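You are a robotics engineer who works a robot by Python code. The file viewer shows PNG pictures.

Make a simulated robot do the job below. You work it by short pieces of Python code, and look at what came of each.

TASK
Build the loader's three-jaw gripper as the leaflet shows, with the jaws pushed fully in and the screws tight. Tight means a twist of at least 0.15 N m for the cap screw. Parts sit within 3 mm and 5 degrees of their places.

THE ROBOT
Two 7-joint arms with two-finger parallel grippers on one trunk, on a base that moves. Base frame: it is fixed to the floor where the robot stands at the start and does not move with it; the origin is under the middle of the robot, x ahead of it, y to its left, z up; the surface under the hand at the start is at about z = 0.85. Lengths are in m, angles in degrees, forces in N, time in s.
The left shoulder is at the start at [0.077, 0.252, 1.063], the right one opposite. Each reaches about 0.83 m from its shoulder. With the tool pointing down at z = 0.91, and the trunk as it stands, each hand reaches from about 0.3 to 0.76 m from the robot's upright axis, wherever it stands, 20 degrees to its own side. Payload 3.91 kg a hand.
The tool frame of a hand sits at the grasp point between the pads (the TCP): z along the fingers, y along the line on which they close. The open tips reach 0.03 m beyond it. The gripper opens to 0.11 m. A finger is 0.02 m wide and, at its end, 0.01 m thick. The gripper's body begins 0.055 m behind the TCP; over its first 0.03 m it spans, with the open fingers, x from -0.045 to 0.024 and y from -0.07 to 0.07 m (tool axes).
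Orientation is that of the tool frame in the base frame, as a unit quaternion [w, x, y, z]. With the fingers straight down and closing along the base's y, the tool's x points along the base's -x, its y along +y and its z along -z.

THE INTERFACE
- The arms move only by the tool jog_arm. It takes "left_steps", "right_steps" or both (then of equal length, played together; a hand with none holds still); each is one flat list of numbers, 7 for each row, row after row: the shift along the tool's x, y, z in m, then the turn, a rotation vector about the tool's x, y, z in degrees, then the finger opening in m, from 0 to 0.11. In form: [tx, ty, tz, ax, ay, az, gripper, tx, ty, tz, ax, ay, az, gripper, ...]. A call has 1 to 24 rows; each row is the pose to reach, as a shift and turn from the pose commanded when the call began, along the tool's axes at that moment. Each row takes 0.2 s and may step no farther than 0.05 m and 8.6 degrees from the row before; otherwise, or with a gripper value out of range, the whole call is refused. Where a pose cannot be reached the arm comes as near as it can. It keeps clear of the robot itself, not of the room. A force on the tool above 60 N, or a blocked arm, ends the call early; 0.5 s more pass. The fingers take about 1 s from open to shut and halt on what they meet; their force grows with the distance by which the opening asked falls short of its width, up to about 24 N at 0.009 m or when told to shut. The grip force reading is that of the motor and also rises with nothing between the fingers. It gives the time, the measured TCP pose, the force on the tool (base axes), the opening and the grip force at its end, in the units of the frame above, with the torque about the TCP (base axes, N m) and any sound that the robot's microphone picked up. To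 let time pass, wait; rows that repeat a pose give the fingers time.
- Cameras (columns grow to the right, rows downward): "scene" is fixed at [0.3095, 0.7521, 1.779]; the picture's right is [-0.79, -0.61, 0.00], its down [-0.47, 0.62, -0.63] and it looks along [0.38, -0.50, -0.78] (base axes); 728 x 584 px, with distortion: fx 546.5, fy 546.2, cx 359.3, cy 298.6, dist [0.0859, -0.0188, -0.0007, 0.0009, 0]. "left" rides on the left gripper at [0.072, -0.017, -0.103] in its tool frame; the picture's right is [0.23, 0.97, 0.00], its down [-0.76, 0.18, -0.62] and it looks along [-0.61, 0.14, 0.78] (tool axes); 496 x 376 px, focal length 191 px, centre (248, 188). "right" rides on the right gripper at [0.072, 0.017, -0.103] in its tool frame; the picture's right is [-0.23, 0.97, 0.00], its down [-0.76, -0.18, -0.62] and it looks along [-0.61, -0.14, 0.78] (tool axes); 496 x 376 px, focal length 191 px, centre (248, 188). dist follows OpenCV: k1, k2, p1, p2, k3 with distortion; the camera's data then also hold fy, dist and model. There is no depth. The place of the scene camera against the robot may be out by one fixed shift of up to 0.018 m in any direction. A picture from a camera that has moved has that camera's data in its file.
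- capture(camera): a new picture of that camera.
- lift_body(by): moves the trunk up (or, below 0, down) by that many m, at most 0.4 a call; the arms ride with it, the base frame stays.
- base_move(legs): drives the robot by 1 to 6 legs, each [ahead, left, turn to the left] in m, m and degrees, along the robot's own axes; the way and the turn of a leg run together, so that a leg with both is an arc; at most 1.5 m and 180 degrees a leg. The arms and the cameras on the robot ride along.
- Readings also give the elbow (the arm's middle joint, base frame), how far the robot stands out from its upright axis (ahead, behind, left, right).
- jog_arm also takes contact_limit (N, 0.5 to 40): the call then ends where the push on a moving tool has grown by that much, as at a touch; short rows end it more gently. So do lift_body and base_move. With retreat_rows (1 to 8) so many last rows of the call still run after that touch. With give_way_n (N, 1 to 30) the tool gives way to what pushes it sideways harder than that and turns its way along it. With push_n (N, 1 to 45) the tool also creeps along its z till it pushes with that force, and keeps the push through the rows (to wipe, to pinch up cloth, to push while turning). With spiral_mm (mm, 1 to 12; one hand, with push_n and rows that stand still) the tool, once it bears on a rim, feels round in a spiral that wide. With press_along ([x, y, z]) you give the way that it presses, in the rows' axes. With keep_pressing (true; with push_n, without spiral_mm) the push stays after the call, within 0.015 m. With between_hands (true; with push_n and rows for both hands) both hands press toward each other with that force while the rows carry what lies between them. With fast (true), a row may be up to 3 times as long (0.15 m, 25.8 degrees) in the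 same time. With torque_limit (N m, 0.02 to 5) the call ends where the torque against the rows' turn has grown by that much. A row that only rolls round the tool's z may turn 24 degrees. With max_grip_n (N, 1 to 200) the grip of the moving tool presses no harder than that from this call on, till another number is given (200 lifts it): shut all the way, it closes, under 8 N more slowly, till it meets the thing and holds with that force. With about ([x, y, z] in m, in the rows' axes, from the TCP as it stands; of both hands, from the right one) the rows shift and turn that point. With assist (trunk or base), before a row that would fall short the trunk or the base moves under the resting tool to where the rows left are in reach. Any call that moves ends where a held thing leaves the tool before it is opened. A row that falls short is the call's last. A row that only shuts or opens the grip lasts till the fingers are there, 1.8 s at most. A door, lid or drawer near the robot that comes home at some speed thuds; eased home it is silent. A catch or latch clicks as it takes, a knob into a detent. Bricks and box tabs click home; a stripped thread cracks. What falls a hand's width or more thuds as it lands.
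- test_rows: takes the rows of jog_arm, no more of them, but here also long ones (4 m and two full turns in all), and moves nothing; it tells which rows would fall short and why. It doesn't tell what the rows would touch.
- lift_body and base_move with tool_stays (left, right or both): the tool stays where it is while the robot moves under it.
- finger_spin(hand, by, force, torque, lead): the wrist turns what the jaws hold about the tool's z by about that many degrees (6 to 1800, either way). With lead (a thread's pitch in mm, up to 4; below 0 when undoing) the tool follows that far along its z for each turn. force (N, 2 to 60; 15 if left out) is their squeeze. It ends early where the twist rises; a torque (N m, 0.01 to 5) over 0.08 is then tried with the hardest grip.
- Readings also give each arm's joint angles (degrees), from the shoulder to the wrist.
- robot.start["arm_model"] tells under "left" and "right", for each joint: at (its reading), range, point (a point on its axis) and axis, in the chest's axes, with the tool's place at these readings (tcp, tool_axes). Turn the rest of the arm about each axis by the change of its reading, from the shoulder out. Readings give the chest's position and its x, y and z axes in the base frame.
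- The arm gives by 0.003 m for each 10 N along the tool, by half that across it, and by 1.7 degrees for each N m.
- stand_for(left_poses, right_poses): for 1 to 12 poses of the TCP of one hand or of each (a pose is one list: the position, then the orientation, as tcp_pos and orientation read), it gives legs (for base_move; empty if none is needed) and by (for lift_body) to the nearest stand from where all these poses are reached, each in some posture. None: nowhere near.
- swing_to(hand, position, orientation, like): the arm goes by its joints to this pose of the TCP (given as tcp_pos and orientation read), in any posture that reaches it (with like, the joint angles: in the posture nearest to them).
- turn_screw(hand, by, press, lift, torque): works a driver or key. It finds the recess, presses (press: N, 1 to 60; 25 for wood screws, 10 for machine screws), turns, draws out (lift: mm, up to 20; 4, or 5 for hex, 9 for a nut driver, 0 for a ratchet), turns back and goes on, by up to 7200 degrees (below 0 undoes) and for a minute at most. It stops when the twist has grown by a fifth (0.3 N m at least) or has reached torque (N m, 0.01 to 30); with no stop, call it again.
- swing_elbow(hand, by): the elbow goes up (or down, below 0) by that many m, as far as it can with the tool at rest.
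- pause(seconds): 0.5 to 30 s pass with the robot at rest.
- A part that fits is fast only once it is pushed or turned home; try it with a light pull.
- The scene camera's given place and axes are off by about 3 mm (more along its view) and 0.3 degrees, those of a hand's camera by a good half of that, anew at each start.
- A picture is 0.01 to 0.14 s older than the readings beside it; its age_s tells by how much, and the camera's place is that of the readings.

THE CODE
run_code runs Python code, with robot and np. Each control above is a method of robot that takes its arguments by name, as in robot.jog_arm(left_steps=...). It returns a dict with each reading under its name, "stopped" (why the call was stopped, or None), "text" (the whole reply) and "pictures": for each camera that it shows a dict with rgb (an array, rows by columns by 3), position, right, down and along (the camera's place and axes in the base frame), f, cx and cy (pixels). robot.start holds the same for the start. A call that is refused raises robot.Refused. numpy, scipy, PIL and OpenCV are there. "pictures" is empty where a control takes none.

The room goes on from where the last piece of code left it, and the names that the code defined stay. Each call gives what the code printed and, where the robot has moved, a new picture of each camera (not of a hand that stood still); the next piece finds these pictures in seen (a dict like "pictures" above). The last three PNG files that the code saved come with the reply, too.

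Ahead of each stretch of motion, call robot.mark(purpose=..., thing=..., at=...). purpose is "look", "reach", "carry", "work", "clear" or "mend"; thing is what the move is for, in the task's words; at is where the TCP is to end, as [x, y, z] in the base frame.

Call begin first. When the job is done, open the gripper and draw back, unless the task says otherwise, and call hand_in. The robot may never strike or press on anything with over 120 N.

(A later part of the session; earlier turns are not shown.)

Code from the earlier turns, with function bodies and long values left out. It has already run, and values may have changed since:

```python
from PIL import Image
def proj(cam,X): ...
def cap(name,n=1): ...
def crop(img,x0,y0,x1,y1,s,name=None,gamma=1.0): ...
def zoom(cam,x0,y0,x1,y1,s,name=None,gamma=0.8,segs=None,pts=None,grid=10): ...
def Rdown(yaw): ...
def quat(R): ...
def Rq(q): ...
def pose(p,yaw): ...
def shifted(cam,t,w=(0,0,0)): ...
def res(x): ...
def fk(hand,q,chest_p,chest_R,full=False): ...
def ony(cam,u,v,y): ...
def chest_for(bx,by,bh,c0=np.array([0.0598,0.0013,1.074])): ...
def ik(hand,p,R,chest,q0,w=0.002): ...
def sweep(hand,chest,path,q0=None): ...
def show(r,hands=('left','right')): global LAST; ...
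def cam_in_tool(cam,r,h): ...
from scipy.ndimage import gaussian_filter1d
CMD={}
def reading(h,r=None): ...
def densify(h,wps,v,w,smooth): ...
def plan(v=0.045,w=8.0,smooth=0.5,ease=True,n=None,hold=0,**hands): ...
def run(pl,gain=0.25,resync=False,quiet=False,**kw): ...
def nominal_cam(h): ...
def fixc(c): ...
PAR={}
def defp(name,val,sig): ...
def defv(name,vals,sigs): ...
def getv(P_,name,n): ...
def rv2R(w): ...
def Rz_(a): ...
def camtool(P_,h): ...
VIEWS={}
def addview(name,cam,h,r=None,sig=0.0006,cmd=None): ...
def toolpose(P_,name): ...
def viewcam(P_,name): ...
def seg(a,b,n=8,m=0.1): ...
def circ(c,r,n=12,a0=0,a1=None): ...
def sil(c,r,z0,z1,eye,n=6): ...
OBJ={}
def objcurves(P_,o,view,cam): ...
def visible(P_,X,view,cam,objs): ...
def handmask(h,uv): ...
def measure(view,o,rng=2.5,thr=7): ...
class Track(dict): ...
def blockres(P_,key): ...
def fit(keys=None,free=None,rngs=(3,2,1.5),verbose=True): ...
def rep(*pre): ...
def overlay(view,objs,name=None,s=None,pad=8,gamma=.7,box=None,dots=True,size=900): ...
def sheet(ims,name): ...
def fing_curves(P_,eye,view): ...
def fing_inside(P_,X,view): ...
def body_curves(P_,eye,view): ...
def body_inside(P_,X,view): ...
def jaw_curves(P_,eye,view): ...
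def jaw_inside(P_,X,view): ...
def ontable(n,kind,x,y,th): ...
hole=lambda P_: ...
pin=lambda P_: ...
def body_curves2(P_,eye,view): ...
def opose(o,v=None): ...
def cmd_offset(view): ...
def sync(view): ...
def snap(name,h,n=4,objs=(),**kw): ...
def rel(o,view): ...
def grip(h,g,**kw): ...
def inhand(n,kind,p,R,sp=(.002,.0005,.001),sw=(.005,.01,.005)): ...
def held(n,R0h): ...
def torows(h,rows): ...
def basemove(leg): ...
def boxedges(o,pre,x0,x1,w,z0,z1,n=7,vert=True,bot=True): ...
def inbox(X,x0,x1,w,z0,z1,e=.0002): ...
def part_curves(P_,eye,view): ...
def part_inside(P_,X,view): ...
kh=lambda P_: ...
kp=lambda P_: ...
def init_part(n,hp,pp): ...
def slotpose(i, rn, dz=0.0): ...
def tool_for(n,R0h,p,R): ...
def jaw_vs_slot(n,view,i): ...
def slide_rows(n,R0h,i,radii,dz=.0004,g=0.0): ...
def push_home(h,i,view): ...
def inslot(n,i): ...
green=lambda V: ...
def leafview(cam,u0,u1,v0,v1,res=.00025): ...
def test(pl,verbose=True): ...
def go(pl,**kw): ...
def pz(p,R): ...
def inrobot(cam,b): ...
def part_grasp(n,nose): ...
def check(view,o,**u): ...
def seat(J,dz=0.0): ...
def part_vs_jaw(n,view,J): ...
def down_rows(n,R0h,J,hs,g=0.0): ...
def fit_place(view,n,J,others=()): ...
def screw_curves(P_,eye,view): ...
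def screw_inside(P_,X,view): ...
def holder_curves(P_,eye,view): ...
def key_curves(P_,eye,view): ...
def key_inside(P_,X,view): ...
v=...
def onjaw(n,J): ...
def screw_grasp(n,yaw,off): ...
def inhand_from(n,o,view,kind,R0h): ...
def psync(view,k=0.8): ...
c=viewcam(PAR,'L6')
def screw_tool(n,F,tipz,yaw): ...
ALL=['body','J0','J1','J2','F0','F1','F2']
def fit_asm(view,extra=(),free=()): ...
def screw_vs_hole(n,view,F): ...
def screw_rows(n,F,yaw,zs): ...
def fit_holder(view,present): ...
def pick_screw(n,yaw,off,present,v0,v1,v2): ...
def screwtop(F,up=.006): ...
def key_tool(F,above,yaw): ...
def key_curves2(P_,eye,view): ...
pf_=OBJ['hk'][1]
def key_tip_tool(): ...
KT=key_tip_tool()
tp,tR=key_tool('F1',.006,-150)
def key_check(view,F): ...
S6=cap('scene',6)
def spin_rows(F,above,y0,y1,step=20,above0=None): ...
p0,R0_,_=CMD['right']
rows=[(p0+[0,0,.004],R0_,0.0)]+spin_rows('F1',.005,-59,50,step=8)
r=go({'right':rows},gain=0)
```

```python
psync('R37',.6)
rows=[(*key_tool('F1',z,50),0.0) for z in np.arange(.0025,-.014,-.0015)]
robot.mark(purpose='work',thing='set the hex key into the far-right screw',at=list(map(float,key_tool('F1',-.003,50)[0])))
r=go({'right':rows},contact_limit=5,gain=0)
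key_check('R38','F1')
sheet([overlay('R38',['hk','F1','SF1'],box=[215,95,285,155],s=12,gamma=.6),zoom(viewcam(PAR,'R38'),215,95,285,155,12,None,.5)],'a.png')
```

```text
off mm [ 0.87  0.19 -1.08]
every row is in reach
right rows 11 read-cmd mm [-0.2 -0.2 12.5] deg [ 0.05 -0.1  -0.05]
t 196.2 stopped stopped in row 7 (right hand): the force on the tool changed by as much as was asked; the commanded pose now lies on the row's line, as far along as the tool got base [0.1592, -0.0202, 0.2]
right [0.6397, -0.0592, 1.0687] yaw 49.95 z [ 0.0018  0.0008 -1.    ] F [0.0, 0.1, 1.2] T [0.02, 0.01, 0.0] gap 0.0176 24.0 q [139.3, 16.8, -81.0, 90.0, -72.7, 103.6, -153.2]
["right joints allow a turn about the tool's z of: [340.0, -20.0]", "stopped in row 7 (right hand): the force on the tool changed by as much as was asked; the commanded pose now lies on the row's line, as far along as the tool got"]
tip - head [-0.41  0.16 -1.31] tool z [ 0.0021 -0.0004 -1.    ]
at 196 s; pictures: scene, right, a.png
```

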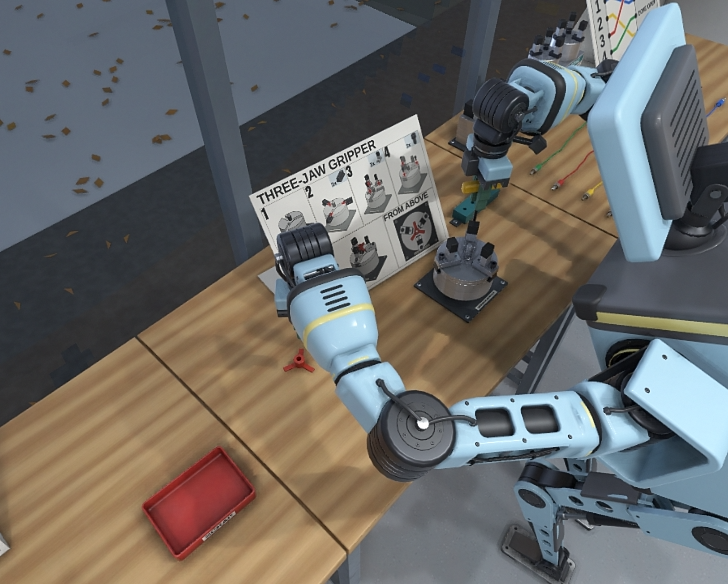

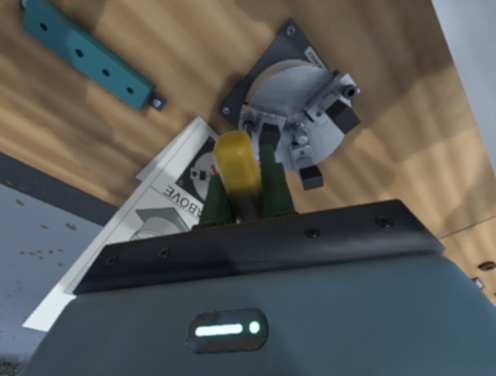

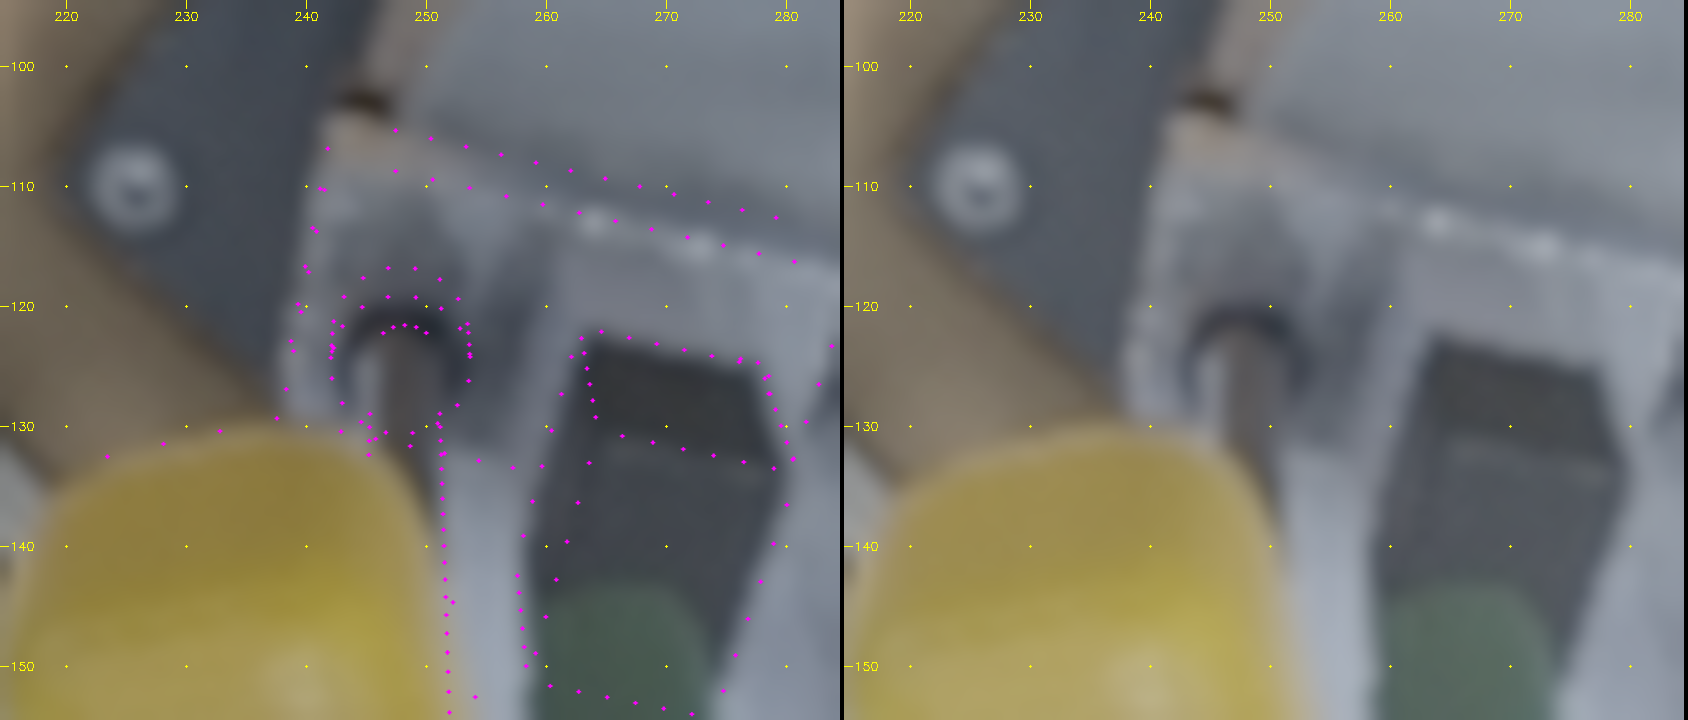

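```python
def roll(total,step=15,**kw):
    n=int(np.ceil(abs(total)/step));rows=[]
    for a in np.linspace(0,total,n+1)[1:]: rows+=[0,0,0,0,0,float(a),0.0]
    r=robot.jog_arm(right_steps=rows,about=[float(a) for a in KT],**kw);show(r,['right'])
    print([l for l in r['text'].split('\n') if not l.startswith(('left_','right_t','right_o','right_w','right_f','right_j','right_e','t:','trunk','robot x','stands','chest'))])
    CMD['right'][0],CMD['right'][1]=reading('right');return r
robot.mark(purpose='work',thing='tighten the far-right cap screw',at=list(map(float,key_tool('F1',-.006,50)[0])))
r=roll(300,push_n=7,torque_limit=0.3)
key_check('R39','F1')
sheet([overlay('R39',['hk','F1','SF1'],box=[215,95,285,155],s=12,gamma=.6),zoom(viewcam(PAR,'R39'),215,95,285,155,12,None,.5)],'a.png')
```

```text
t 200.6 stopped None base [0.1592, -0.0202, 0.2]
right [0.6385, -0.0592, 1.0631] yaw 109.63 z [ 0.0007  0.0044 -1.    ] F [-0.7, -0.4, 6.6] T [0.0, 0.02, 0.01] gap 0.0176 23.9 q [161.3, 14.8, -110.9, 90.7, -51.5, 82.3, 136.5]
["right joints allow a turn about the tool's z of: [40.0, -320.0]"]
tip - head [-0.16 -0.85 -5.47] tool z [ 0.0017  0.0051 -1.    ]
at 201 s; pictures: scene, right, a.png
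```

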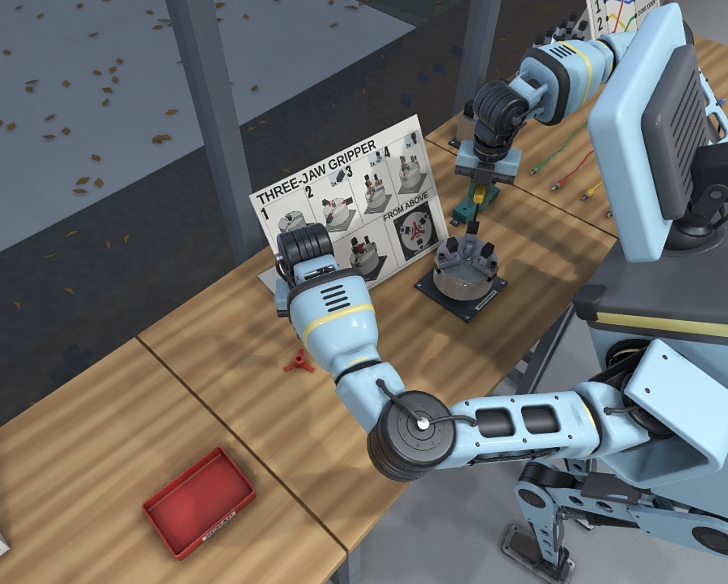

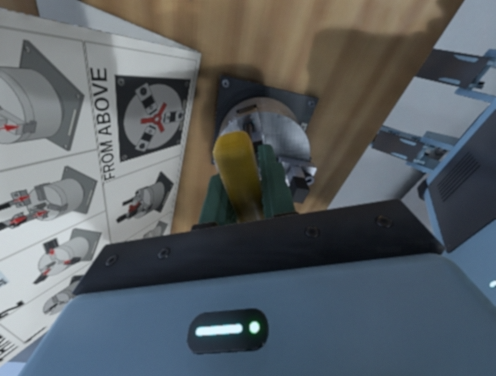

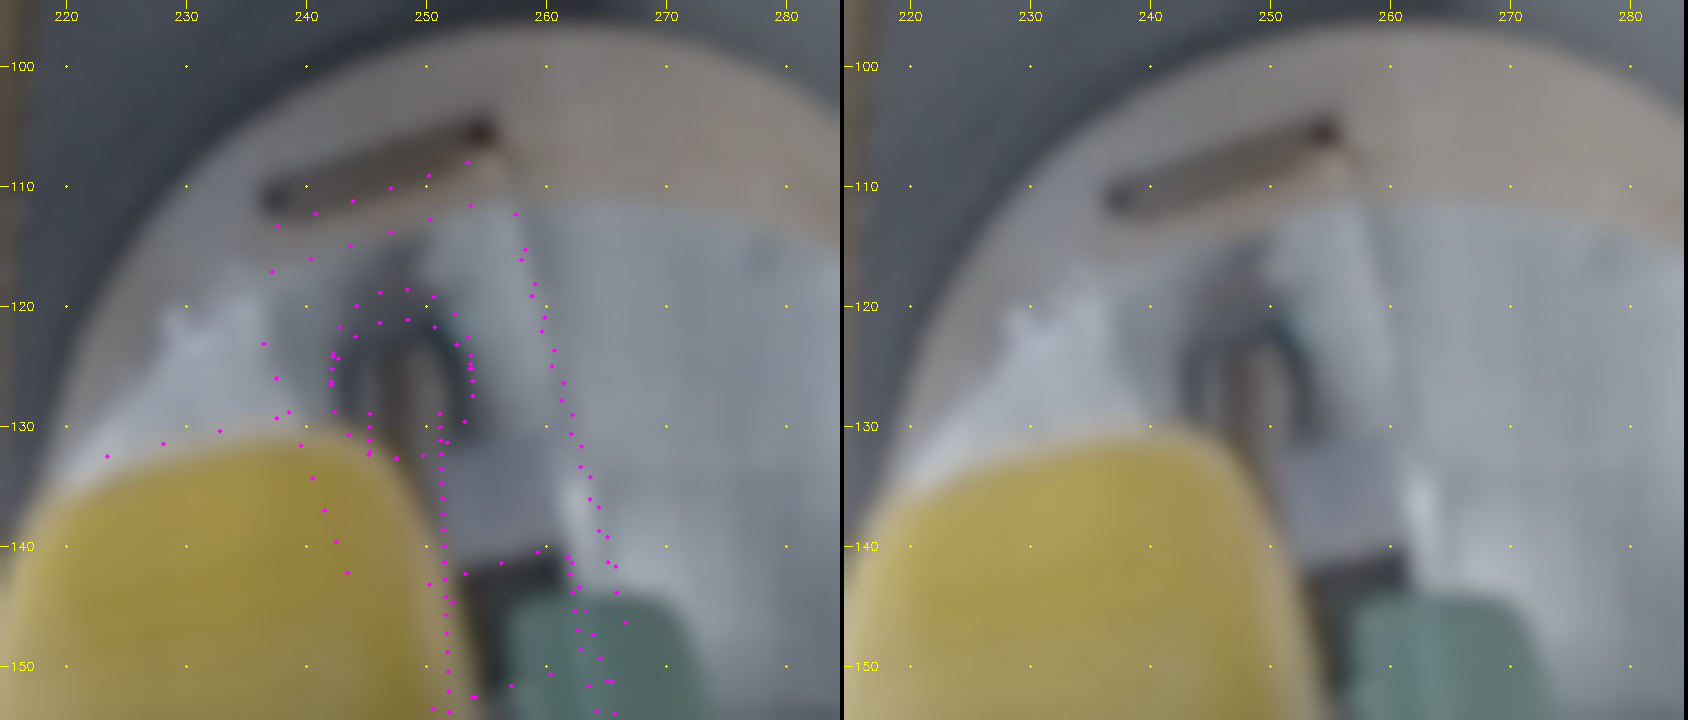

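```python
def windback(total,lift=.0075,down=.0045,dxy=(0,0)):
    R=CMD['right'][1];d=R.T@np.array([dxy[0],dxy[1],0.])
    rows=[0,0,-lift*.6,0,0,0,0.0, d[0],d[1],-lift,0,0,0,0.0]
    n=int(np.ceil(total/23.5))
    for a in np.linspace(0,total,n+1)[1:]: rows+=[d[0],d[1],-lift,0,0,-float(a),0.0]
    rows+=[d[0],d[1],-lift+down*.4,0,0,-total,0.0, d[0],d[1],-lift+down,0,0,-total,0.0]
    r=robot.jog_arm(right_steps=[float(a) for a in rows],about=[float(a) for a in KT]);show(r,['right'])
    CMD['right'][0],CMD['right'][1]=reading('right');return r
r=windback(304);key_check('R40','F1')
r=roll(304,step=16,push_n=7,torque_limit=0.25);key_check('R41','F1')
sheet([overlay(v,['hk','F1','SF1'],box=[215,95,285,155],s=12,gamma=.6) for v in('R40','R41')],'a.png')
```

```text
t 204.5 stopped None base [0.1592, -0.0203, 0.2]
right [0.6392, -0.0605, 1.0627] yaw 53.75 z [ 0.0054  0.0027 -1.    ] F [0.3, 0.0, 2.6] T [-0.06, -0.04, 0.0] gap 0.0176 23.8 q [139.5, 17.1, -81.5, 90.6, -72.7, 103.0, -157.0]
tip - head [-0.06 -0.62 -5.9 ] tool z [ 0.0058  0.0016 -1.    ]
t 208.8 stopped None base [0.1591, -0.0202, 0.2]
right [0.638, -0.0587, 1.0618] yaw 109.95 z [ 0.0079  0.0043 -1.    ] F [-0.9, 0.5, 6.6] T [0.02, -0.01, 0.02] gap 0.0176 24.3 q [162.6, 14.5, -112.1, 91.0, -50.6, 81.3, 135.9]
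["right joints allow a turn about the tool's z of: [40.0, -320.0]"]
tip - head [-0.09 -0.37 -6.81] tool z [ 0.0087  0.0045 -1.    ]
at 209 s; pictures: scene, a.png
```

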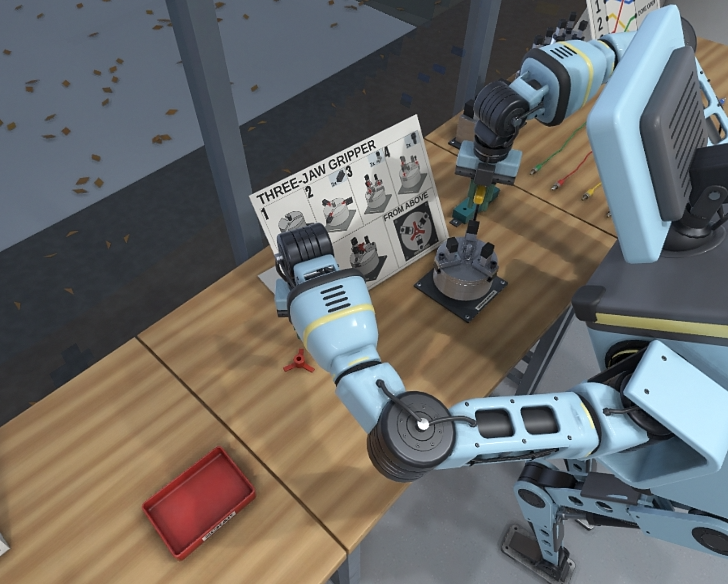

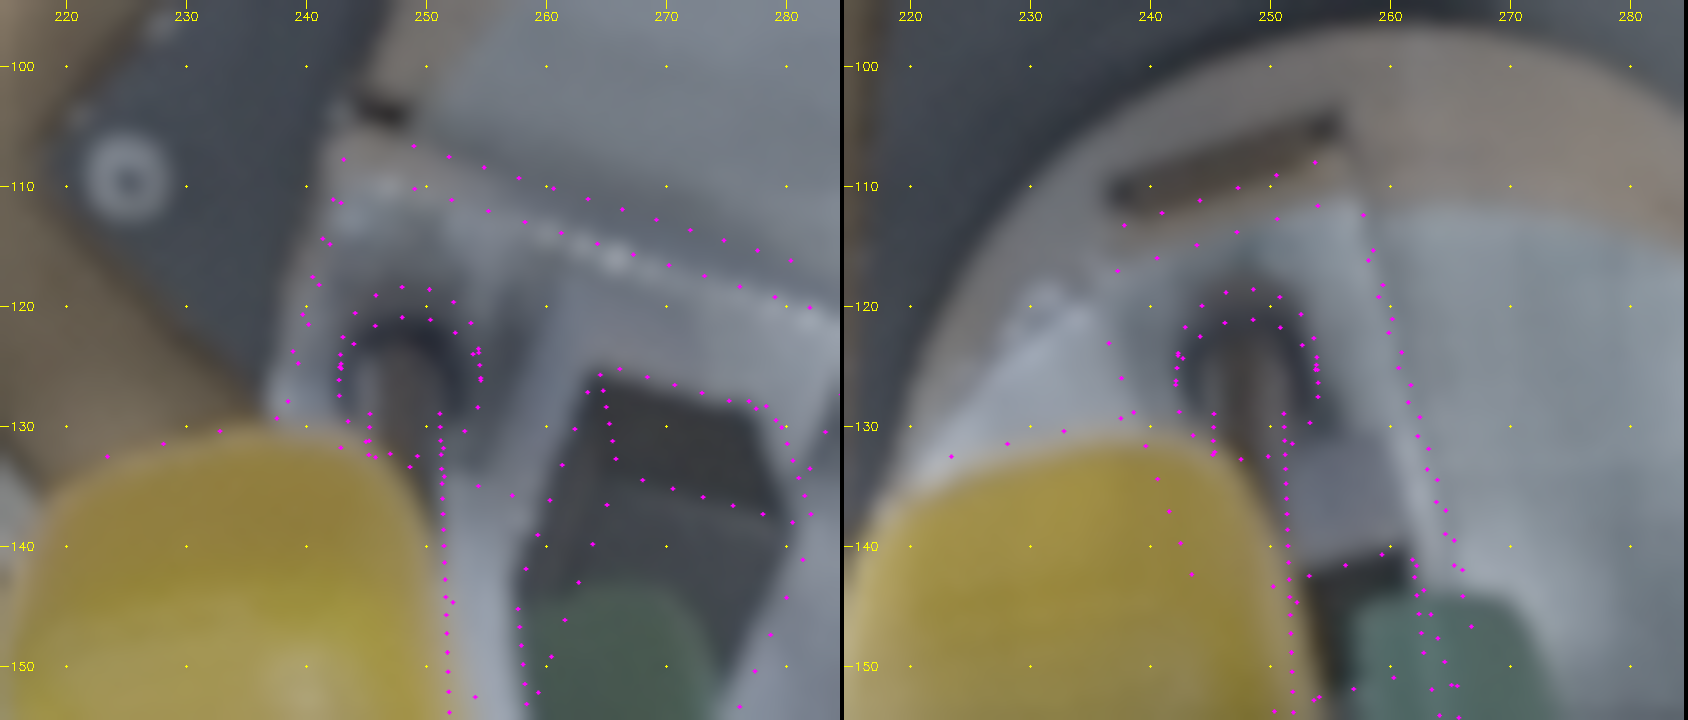

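```python
NV=[42]
def kc(F):
    v='R%d'%NV[0];NV[0]+=1;return key_check(v,F),v
for i in range(2):
    windback(304,lift=.0095,down=.0055);d,v0=kc('F1')
    r=roll(304,step=16,push_n=7,torque_limit=0.25);d,v1=kc('F1')
    if r['stopped']: break
sheet([overlay(v,['hk','F1','SF1'],box=[215,95,285,155],s=12,gamma=.6) for v in(v0,v1)],'a.png')
```

```text
t 212.5 stopped None base [0.1592, -0.0202, 0.2]
right [0.6402, -0.0587, 1.0631] yaw 53.75 z [ 0.0044  0.0045 -1.    ] F [0.8, 0.4, -0.3] T [0.15, 0.01, 0.01] gap 0.0176 24.1 q [137.5, 17.0, -79.5, 90.8, -74.3, 104.1, -156.4]
tip - head [ 0.33 -0.07 -6.44] tool z [ 0.005   0.0029 -1.    ]
t 216.9 stopped None base [0.1592, -0.0202, 0.2]
right [0.6384, -0.0595, 1.061] yaw 109.70 z [ 0.0028  0.0005 -1.    ] F [0.3, -0.1, 5.9] T [-0.04, 0.05, 0.02] gap 0.0176 23.9 q [158.7, 15.4, -107.9, 90.8, -54.3, 84.2, 138.1]
["right joints allow a turn about the tool's z of: [40.0, -320.0]"]
tip - head [ 0.1  -0.6  -8.03] tool z [ 0.003   0.0004 -1.    ]
t 220.5 stopped None base [0.1592, -0.0202, 0.2]
right [0.6398, -0.0595, 1.0617] yaw 53.39 z [ 0.0063  0.0009 -1.    ] F [0.7, -0.7, -0.7] T [-0.01, -0.06, 0.0] gap 0.0176 23.8 q [137.7, 17.1, -80.3, 91.0, -74.1, 103.5, -156.4]
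tip - head [ 0.35 -0.68 -7.72] tool z [ 0.007   0.0023 -1.    ]
t 224.8 stopped None base [0.1591, -0.0202, 0.2]
right [0.6376, -0.0594, 1.0604] yaw 109.95 z [ 0.0072 -0.0002 -1.    ] F [0.2, -0.7, 4.5] T [0.03, -0.03, -0.01] gap 0.0176 24.2 q [159.3, 15.3, -108.9, 91.4, -54.0, 83.1, 137.8]
["right joints allow a turn about the tool's z of: [40.0, -320.0]"]
tip - head [-0.   -0.53 -9.1 ] tool z [ 0.0091  0.0006 -1.    ]
at 225 s; pictures: scene, a.png
```

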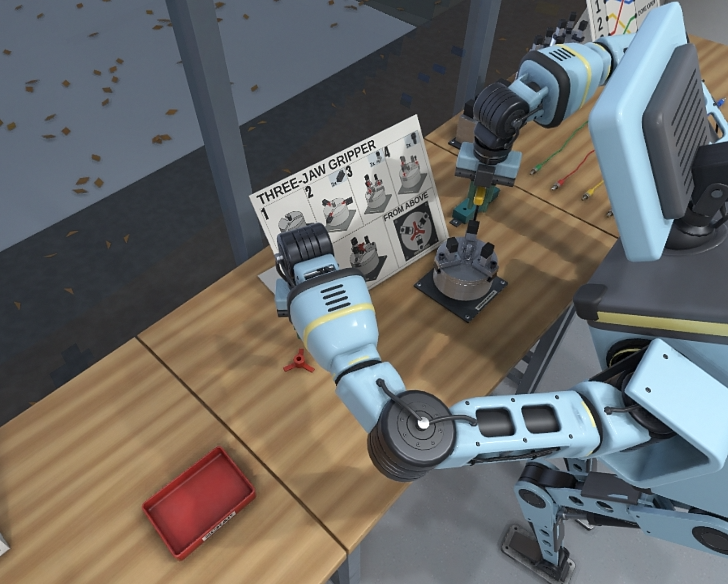

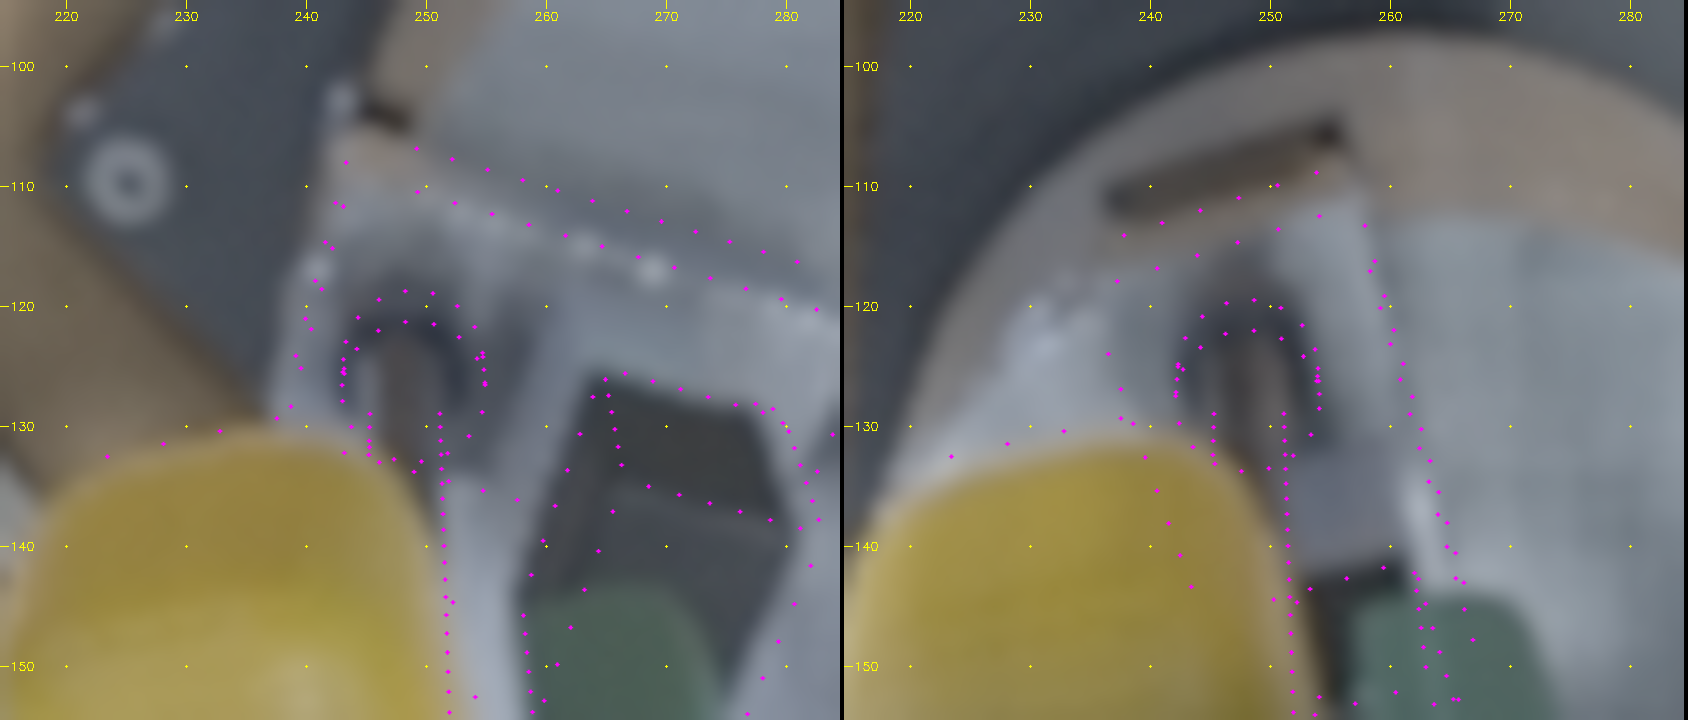

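```python
import inspect
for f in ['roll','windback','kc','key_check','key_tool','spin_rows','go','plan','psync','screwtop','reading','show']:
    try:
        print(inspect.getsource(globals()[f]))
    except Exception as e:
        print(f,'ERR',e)
print(CMD)
```

```text
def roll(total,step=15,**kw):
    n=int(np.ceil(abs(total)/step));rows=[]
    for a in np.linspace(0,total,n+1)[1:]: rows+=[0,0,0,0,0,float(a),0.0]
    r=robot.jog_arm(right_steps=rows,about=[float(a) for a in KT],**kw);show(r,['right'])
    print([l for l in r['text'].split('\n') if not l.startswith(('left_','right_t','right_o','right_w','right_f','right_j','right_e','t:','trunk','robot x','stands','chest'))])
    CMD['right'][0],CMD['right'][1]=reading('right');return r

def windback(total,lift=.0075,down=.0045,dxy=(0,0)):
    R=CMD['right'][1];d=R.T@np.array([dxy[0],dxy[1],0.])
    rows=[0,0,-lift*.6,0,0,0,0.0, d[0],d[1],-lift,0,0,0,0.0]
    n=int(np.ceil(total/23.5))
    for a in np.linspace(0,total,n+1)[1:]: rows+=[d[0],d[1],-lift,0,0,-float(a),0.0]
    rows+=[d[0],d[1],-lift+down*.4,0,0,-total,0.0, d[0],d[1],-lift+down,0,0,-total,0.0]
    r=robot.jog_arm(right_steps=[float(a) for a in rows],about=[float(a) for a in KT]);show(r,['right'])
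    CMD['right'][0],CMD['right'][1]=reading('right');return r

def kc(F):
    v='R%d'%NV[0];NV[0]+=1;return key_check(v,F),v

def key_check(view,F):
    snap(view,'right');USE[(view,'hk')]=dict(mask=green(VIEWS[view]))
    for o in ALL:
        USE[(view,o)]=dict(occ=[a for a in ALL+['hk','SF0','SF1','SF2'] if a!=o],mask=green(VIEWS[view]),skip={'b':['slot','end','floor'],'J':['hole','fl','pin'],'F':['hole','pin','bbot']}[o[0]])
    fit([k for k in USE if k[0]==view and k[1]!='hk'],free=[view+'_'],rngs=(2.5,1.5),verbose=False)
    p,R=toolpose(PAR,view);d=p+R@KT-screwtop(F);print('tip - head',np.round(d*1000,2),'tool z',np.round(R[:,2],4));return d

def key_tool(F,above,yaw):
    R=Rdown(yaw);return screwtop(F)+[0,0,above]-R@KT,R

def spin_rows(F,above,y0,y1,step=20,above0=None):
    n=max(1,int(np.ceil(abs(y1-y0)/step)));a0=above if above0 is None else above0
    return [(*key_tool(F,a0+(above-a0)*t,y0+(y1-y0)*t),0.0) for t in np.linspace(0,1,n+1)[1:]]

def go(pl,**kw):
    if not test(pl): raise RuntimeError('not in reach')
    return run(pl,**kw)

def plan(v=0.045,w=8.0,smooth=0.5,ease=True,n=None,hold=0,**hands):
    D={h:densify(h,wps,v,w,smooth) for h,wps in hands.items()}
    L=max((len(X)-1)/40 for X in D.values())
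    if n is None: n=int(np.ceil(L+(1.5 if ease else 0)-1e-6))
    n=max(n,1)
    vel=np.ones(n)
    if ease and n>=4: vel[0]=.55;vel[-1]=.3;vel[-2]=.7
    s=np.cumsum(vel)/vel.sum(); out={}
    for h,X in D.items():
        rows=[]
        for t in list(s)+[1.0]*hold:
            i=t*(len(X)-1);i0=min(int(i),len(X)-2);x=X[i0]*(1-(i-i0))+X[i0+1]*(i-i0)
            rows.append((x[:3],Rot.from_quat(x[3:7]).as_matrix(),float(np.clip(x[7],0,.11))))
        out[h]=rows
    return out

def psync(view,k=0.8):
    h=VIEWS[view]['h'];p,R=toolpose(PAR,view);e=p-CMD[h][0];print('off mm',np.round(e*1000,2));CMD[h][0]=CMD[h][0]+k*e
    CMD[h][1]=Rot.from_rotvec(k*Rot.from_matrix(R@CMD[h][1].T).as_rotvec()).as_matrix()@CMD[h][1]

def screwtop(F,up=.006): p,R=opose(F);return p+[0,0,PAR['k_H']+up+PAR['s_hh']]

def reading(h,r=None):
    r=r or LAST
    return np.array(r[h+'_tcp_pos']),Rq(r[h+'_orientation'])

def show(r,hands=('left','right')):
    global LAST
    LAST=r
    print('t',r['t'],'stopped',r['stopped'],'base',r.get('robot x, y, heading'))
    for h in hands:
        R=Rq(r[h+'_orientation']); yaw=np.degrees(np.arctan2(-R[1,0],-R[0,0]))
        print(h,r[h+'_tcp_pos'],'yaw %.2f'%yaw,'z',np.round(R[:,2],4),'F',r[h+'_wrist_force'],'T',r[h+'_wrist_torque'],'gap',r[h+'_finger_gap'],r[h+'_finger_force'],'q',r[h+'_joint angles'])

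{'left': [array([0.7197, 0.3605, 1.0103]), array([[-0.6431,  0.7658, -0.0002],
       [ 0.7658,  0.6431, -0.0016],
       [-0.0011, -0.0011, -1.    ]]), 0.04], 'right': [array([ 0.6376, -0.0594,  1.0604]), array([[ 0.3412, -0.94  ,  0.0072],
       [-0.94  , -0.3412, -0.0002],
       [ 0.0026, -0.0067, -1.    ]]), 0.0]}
at 225 s; pictures: none, as the robot has not moved
```

```python
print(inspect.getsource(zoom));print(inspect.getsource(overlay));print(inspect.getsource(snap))
print({k:round(v,4) for k,v in PAR.items() if k.startswith(('s_','k_','SF','hk'))})
print(OBJ.get('SF1'))
v='R%d'%(NV[0]-1);print(v)
c=viewcam(PAR,v)
print(proj(c,screwtop('F1')))
```

```text
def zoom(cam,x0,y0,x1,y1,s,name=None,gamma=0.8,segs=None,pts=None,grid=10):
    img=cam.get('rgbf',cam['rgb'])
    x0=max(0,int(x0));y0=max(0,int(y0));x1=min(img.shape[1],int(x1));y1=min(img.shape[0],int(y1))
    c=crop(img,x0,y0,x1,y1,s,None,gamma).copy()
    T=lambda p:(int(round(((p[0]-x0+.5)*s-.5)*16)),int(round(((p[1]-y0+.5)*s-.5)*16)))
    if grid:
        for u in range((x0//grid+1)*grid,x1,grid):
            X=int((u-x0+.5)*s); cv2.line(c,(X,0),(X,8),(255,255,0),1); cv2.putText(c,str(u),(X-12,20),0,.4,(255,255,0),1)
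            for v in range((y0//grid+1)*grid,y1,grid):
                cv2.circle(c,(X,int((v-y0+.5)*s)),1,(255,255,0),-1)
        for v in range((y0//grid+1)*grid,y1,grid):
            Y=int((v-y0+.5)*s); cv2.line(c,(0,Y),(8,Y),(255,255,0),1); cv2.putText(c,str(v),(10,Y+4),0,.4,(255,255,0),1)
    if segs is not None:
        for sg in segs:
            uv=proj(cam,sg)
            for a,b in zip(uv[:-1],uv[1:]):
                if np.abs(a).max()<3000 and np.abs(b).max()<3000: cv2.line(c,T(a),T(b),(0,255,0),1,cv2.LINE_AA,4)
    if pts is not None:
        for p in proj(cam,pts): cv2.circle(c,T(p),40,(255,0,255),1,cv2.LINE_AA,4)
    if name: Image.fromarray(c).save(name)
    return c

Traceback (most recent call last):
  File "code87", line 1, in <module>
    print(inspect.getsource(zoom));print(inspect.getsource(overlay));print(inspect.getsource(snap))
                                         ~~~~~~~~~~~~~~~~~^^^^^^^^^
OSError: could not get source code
at 225 s; pictures: none, as the robot has not moved
```

```python
print({k:round(v,4) for k,v in PAR.items() if k.startswith(('s_','k_','SF','hk'))})
print(OBJ.get('SF1'))
v='R%d'%(NV[0]-1);print(v)
c=viewcam(PAR,v)
u=proj(c,np.array([screwtop('F1')]))[0];print(u)
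zoom(c,u[0]-50,u[1]-40,u[0]+50,u[1]+40,9,'a.png')
sc=cap('scene',1) if False else seen.get('scene')
print(seen.keys())
```

```text
{'k_tail': np.float64(0.009), 'k_nose': np.float64(0.0402), 'k_W': np.float64(0.0246), 'k_H': np.float64(0.0129), 'k_hr': np.float64(0.0038), 'k_px': np.float64(0.0331), 'k_pr': np.float64(0.0028), 'k_x0': np.float64(0.0127), 'k_x1': np.float64(0.0283), 'k_w': np.float64(0.0212), 'k_z0': np.float64(0.0384), 'k_z1': np.float64(0.0606), 'k_sx0': 0.014, 'k_sx1': 0.027, 'k_sw': 0.019, 's_hr': np.float64(0.0062), 's_hh': np.float64(0.0076), 's_z': np.float64(0.0251), 's_sr': 0.003, 'hk_p0': np.float64(0.0001), 'hk_p1': np.float64(-0.0001), 'hk_p2': np.float64(-0.0176), 'hk_w0': np.float64(-0.0072), 'hk_w1': np.float64(0.0123), 'hk_w2': np.float64(0.0001), 'SF0_p0': 0.0, 'SF0_p1': 0.0, 'SF0_p2': 0.006, 'SF1_p0': 0.0, 'SF1_p1': 0.0, 'SF1_p2': 0.006, 'SF2_p0': 0.0, 'SF2_p1': 0.0, 'SF2_p2': 0.006}
('screw', <function <lambda> at 0x7f3fdd14ade0>)
R45
[248.1356 128.0314]
dict_keys(['scene', 'right', 'left'])
at 225 s; pictures: a.png
```

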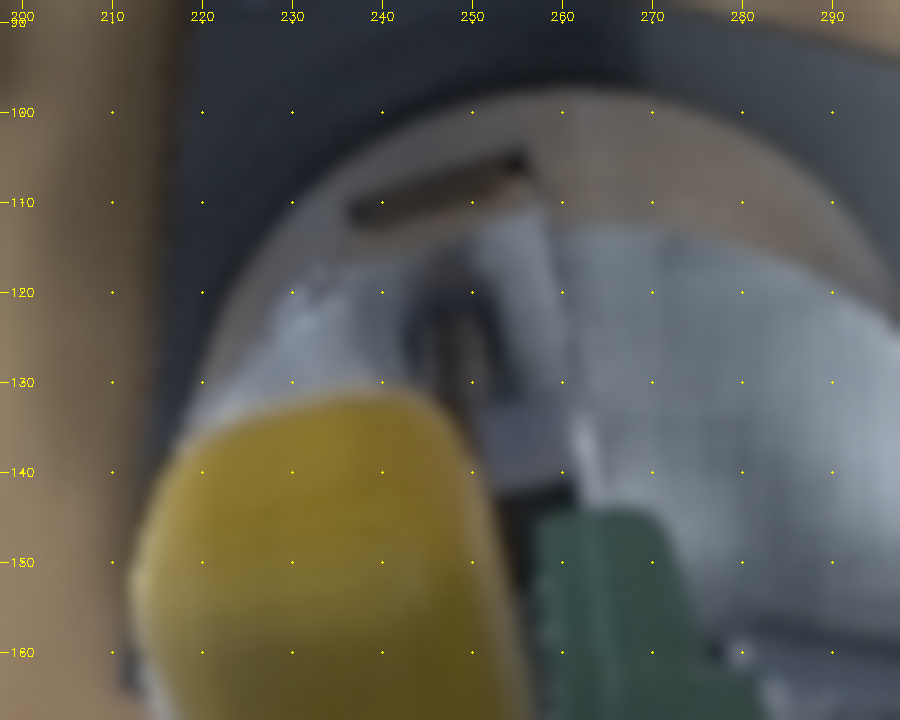

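```python
robot.mark(purpose='work',thing='cap screw (far-right finger)',at=[0.6376,-0.0594,1.0595])
r=windback(304,lift=.0095,down=.0055)
r=roll(304,step=12.7,push_n=7,torque_limit=.2)
kc('F1')
```

```text
t 228.7 stopped None base [0.1592, -0.0202, 0.2]
right [0.6402, -0.0593, 1.0618] yaw 53.85 z [ 0.0063  0.0009 -1.    ] F [1.4, 1.5, -0.3] T [0.06, -0.14, 0.01] gap 0.0176 23.7 q [137.4, 17.0, -79.6, 90.9, -74.5, 104.1, -156.5]
t 234.5 stopped stopped in row 23 (right hand): the torque grew by the amount asked; the commanded pose is now the measured one base [0.1592, -0.0202, 0.2]
right [0.6378, -0.0591, 1.06] yaw 130.82 z [ 0.0045  0.0002 -1.    ] F [0.0, -0.4, -0.1] T [0.02, -0.02, -0.01] gap 0.0176 23.3 q [156.3, 16.4, -104.6, 91.5, -57.3, 86.1, 119.0]
["right joints allow a turn about the tool's z of: [60.0, -300.0]", 'stopped in row 23 (right hand): the torque grew by the amount asked; the commanded pose is now the measured one']
tip - head [ 0.87 -1.75 -8.65] tool z [ 0.0053 -0.0008 -1.    ]
at 234 s; pictures: scene, right
```

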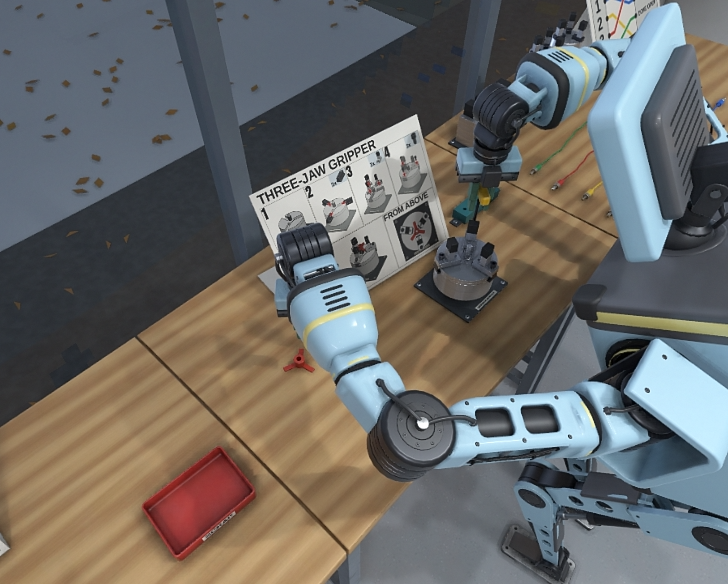

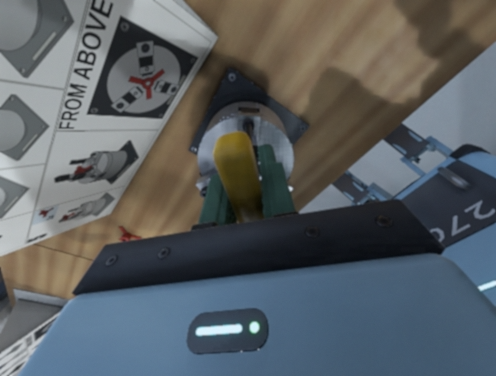

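```python
print(r['text'])
r=roll(18,step=1.5,push_n=7,torque_limit=.3)
print(r['text'])
kc('F1')
```

```text
t: 234.5
left_tcp_pos: [0.7186, 0.3619, 1.0114]
left_orientation: [0.001, 0.422, 0.907, -0.002]
left_wrist_force: [-0.2, -0.2, -0.4]
left_wrist_torque: [-0.01, 0.0, 0.0]
left_finger_gap: 0.04
left_finger_force: 0.0
left_joint angles: [137.8, 54.1, -92.3, 82.7, 98.4, -101.7, -20.6]
left_elbow: [0.4425, 0.4838, 1.1323]
right_tcp_pos: [0.6378, -0.0591, 1.06]
right_orientation: [-0.001, 0.909, -0.416, 0.002]
right_wrist_force: [0.0, -0.4, -0.1]
right_wrist_torque: [0.02, -0.02, -0.01]
right_finger_gap: 0.0176
right_finger_force: 23.3
right_joint angles: [156.3, 16.4, -104.6, 91.5, -57.3, 86.1, 119.0]
right_elbow: [0.5051, -0.3388, 1.2528]
right joints allow a turn about the tool's z of: [60.0, -300.0]
trunk travel left (down, up): [-0.336, 0.178]
robot x, y, heading: [0.1592, -0.0202, 0.2]
stands out: [0.621, 0.309, 0.57, 0.386]
chest position: [0.2157, -0.0214, 1.0838]
chest axes: [[0.8518, 0.0009, -0.5238], [-0.001, 1.0, 0.0], [0.5238, 0.0005, 0.8518]]
stopped in row 23 (right hand): the torque grew by the amount asked; the commanded pose is now the measured one
t 238.0 stopped None base [0.1592, -0.0202, 0.2]
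right [0.6383, -0.0592, 1.06] yaw 113.51 z [ 0.0055  0.0012 -1.    ] F [1.4, -1.3, 6.8] T [0.05, 0.08, 0.23] gap 0.0176 23.7 q [158.0, 15.9, -107.0, 91.4, -55.4, 84.4, 135.0]
["right joints allow a turn about the tool's z of: [40.0, -310.0]"]
t: 238.0
left_tcp_pos: [0.7184, 0.3617, 1.0116]
left_orientation: [0.001, 0.422, 0.907, -0.002]
left_wrist_force: [0.2, 0.8, -0.1]
left_wrist_torque: [-0.02, -0.02, -0.01]
left_finger_gap: 0.04
left_finger_force: 0.0
left_joint angles: [137.8, 54.1, -92.3, 82.7, 98.4, -101.7, -20.6]
left_elbow: [0.4417, 0.4833, 1.1327]
right_tcp_pos: [0.6383, -0.0592, 1.06]
right_orientation: [-0.002, 0.836, -0.548, 0.002]
right_wrist_force: [1.4, -1.3, 6.8]
right_wrist_torque: [0.05, 0.08, 0.23]
right_finger_gap: 0.0176
right_finger_force: 23.7
right_joint angles: [158.0, 15.9, -107.0, 91.4, -55.4, 84.4, 135.0]
right_elbow: [0.4995, -0.3393, 1.2569]
right joints allow a turn about the tool's z of: [40.0, -310.0]
trunk travel left (down, up): [-0.336, 0.178]
robot x, y, heading: [0.1592, -0.0202, 0.2]
stands out: [0.62, 0.309, 0.57, 0.385]
chest position: [0.2154, -0.0215, 1.0839]
chest axes: [[0.852, 0.001, -0.5235], [-0.001, 1.0, 0.0002], [0.5235, 0.0004, 0.852]]
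tip - head [ 0.45 -1.68 -9.71] tool z [ 0.0057  0.0004 -1.    ]
at 238 s; pictures: scene, right
```

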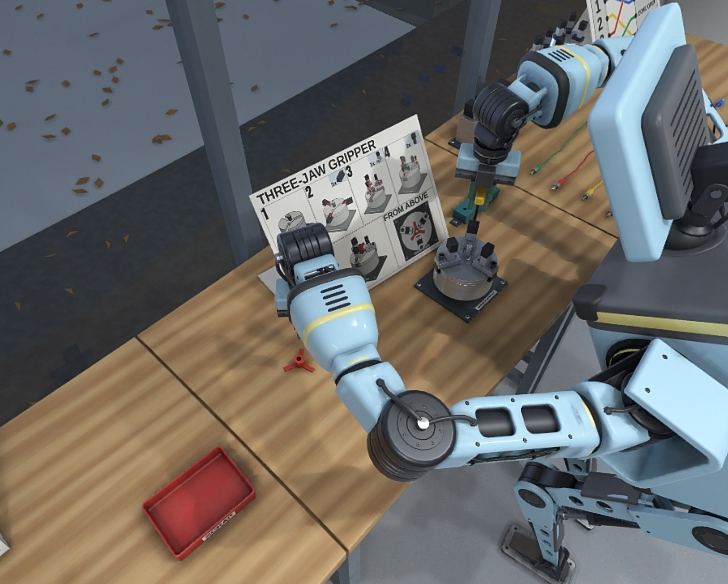

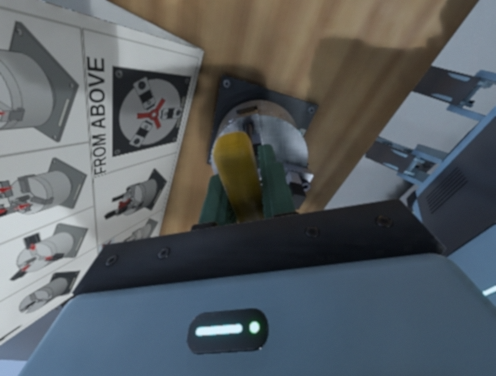

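```python
r=roll(7.5,step=1.5,push_n=7,torque_limit=.2)
snap('Rtmp','right');c=viewcam(PAR,'Rtmp') if False else None
im=seen['right']
print(r['right_wrist_torque'])
```

```text
t 239.3 stopped None base [0.1592, -0.0202, 0.2]
right [0.6382, -0.0589, 1.0599] yaw 106.35 z [ 0.0056  0.0008 -1.    ] F [0.9, -0.9, 6.6] T [0.06, 0.08, 0.28] gap 0.0176 24.2 q [158.8, 15.6, -108.1, 91.4, -54.6, 83.7, 141.7]
["right joints allow a turn about the tool's z of: [30.0, -320.0]"]
[0.06, 0.08, 0.28]
at 239 s; pictures: scene, right
```

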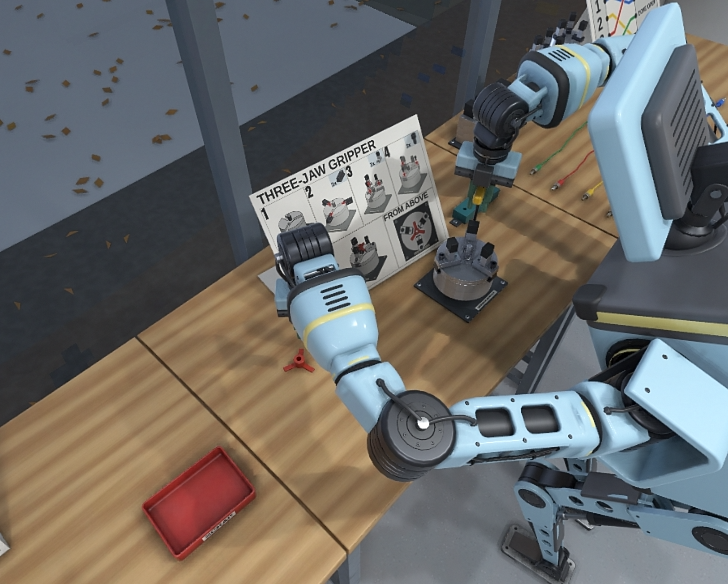

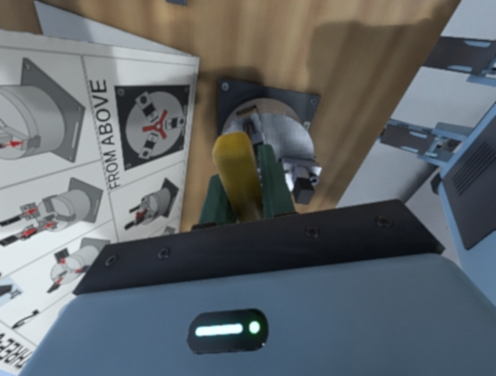

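```python
d,v=kc('F1')
a=zoom(viewcam(PAR,'R45'),190,90,310,230,4);b=zoom(viewcam(PAR,v),190,90,310,230,4)
Image.fromarray(np.hstack([a,b])).save('a.png')
for F in ['F0','F1','F2']: print(F,screwtop(F))
```

```text
tip - head [  0.21  -1.53 -10.18] tool z [ 0.0075  0.0009 -1.    ]
F0 [0.5538 0.0003 0.9688]
F1 [ 0.6383 -0.0597  0.9687]
F2 [0.6482 0.0437 0.9689]
at 239 s; pictures: a.png
```

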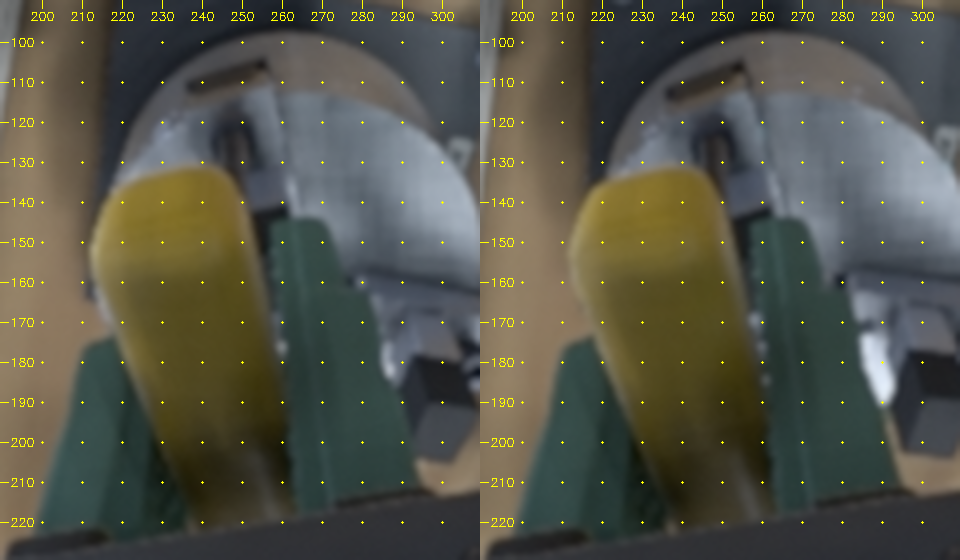

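```python
def curyaw(h,near):
    R=CMD[h][1];y=np.degrees(np.arctan2(-R[1,0],-R[0,0]));return y+360*np.round((near-y)/360)
def key_transit(F,y0,y1,zc=1.020,n=17,above=.006):
    p,R=CMD['right'][:2];t0=p+R@KT;t1=screwtop(F)+[0,0,above]
    rows=[]
    def add(t,y): Ry=Rdown(y);rows.append((np.array(t)-Ry@KT,Ry,0.0))
    add(t0+[0,0,.003],y0+3);add(t0+[0,0,.011],y0+3)
    way=np.array([t0+[0,0,.011],[t0[0],t0[1],zc],[t1[0],t1[1],zc],t1])
    L=np.r_[0,np.cumsum(np.linalg.norm(np.diff(way,axis=0),axis=1))]
    s=np.linspace(0,L[-1],400);X=np.column_stack([np.interp(s,L,way[:,i]) for i in range(3)])
    Y=np.vstack([2*X[0]-X[:0:-1],X,2*X[-1]-X[-2::-1]]);X=gaussian_filter1d(Y,12,axis=0)[399:799]
    vel=np.ones(n);vel[0]=.6;vel[-3:]=[.8,.55,.25];u=np.cumsum(vel)/vel.sum()
    for a in u: add(X[int(round(a*399))],y0+3+(y1-y0-3)*a)
    return rows
y0=curyaw('right',-250);print(y0)
rows=key_transit('F2',y0,50)
for p,R,g in rows: print(np.round(p+R@KT,4),round(np.degrees(np.arctan2(-R[1,0],-R[0,0])),1))
pl={'right':rows};print(test(pl))
```

```text
-253.64819622786314
[ 0.6384 -0.0605  0.9629] 109.4
[ 0.6384 -0.0605  0.9709] 109.4
[ 0.6384 -0.0605  0.9789] 121.2
[ 0.6384 -0.0605  0.9919] 141.0
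[ 0.6384 -0.0605  1.0048] 160.8
[ 0.6386 -0.0591  1.0164] -179.4
[ 0.6395 -0.0493  1.0199] -159.7
[ 0.6407 -0.0364  1.02  ] -139.9
[ 0.6419 -0.0235  1.02  ] -120.1
[ 0.6432 -0.0101  1.02  ] -100.3
[0.6444 0.0028 1.02  ] -80.5
[0.6456 0.0157 1.02  ] -60.8
[0.6468 0.0286 1.02  ] -41.0
[0.6479 0.04   1.0186] -21.2
[0.6482 0.0436 1.0087] -1.4
[0.6482 0.0437 0.9958] 18.4
[0.6482 0.0437 0.9853] 34.2
[0.6482 0.0437 0.9784] 45.1
[0.6482 0.0437 0.9749] 50.0
every row is in reach
True
at 239 s; pictures: scene
```

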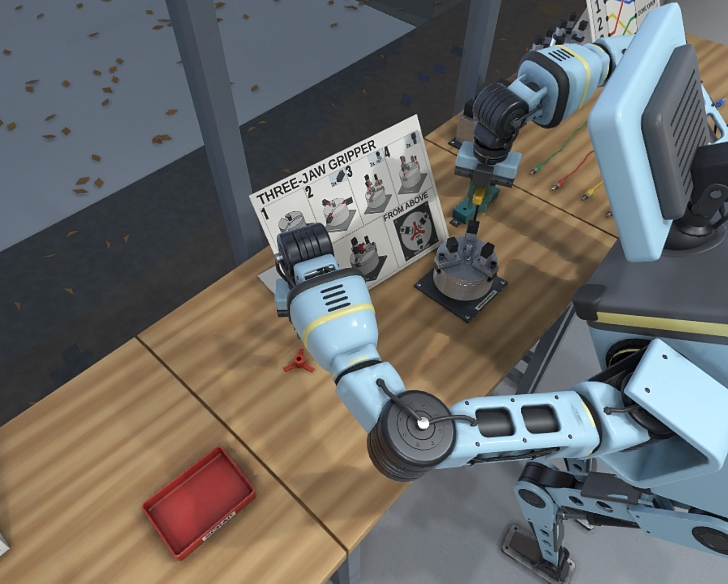

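```python
robot.mark(purpose='reach',thing='cap screw (far-left finger)',at=[float(a) for a in rows[-1][0]])
r=run(pl,fast=True,gain=0)
d,v=kc('F2')
overlay(v,['F2','SF2','hk','body'],'a.png',box=(170,70,330,200),s=6)
```

```text
right rows 19 read-cmd mm [ 2.2 -0.9 -5.7] deg [-0.21 -0.1  -0.97]
t 243.4 stopped None base [0.1592, -0.0202, 0.2]
right [0.652, 0.0435, 1.0691] yaw 49.03 z [ 0.0017 -0.0036 -1.    ] F [-0.5, 0.4, -0.9] T [-0.01, 0.0, 0.02] gap 0.0176 23.6 q [141.1, -1.3, -83.3, 70.2, -73.5, 102.3, -154.6]
["right joints allow a turn about the tool's z of: [340.0, -20.0]"]
tip - head [ 1.88 -2.07  0.93] tool z [ 0.0012 -0.0035 -1.    ]
at 243 s; pictures: scene, right, a.png
```

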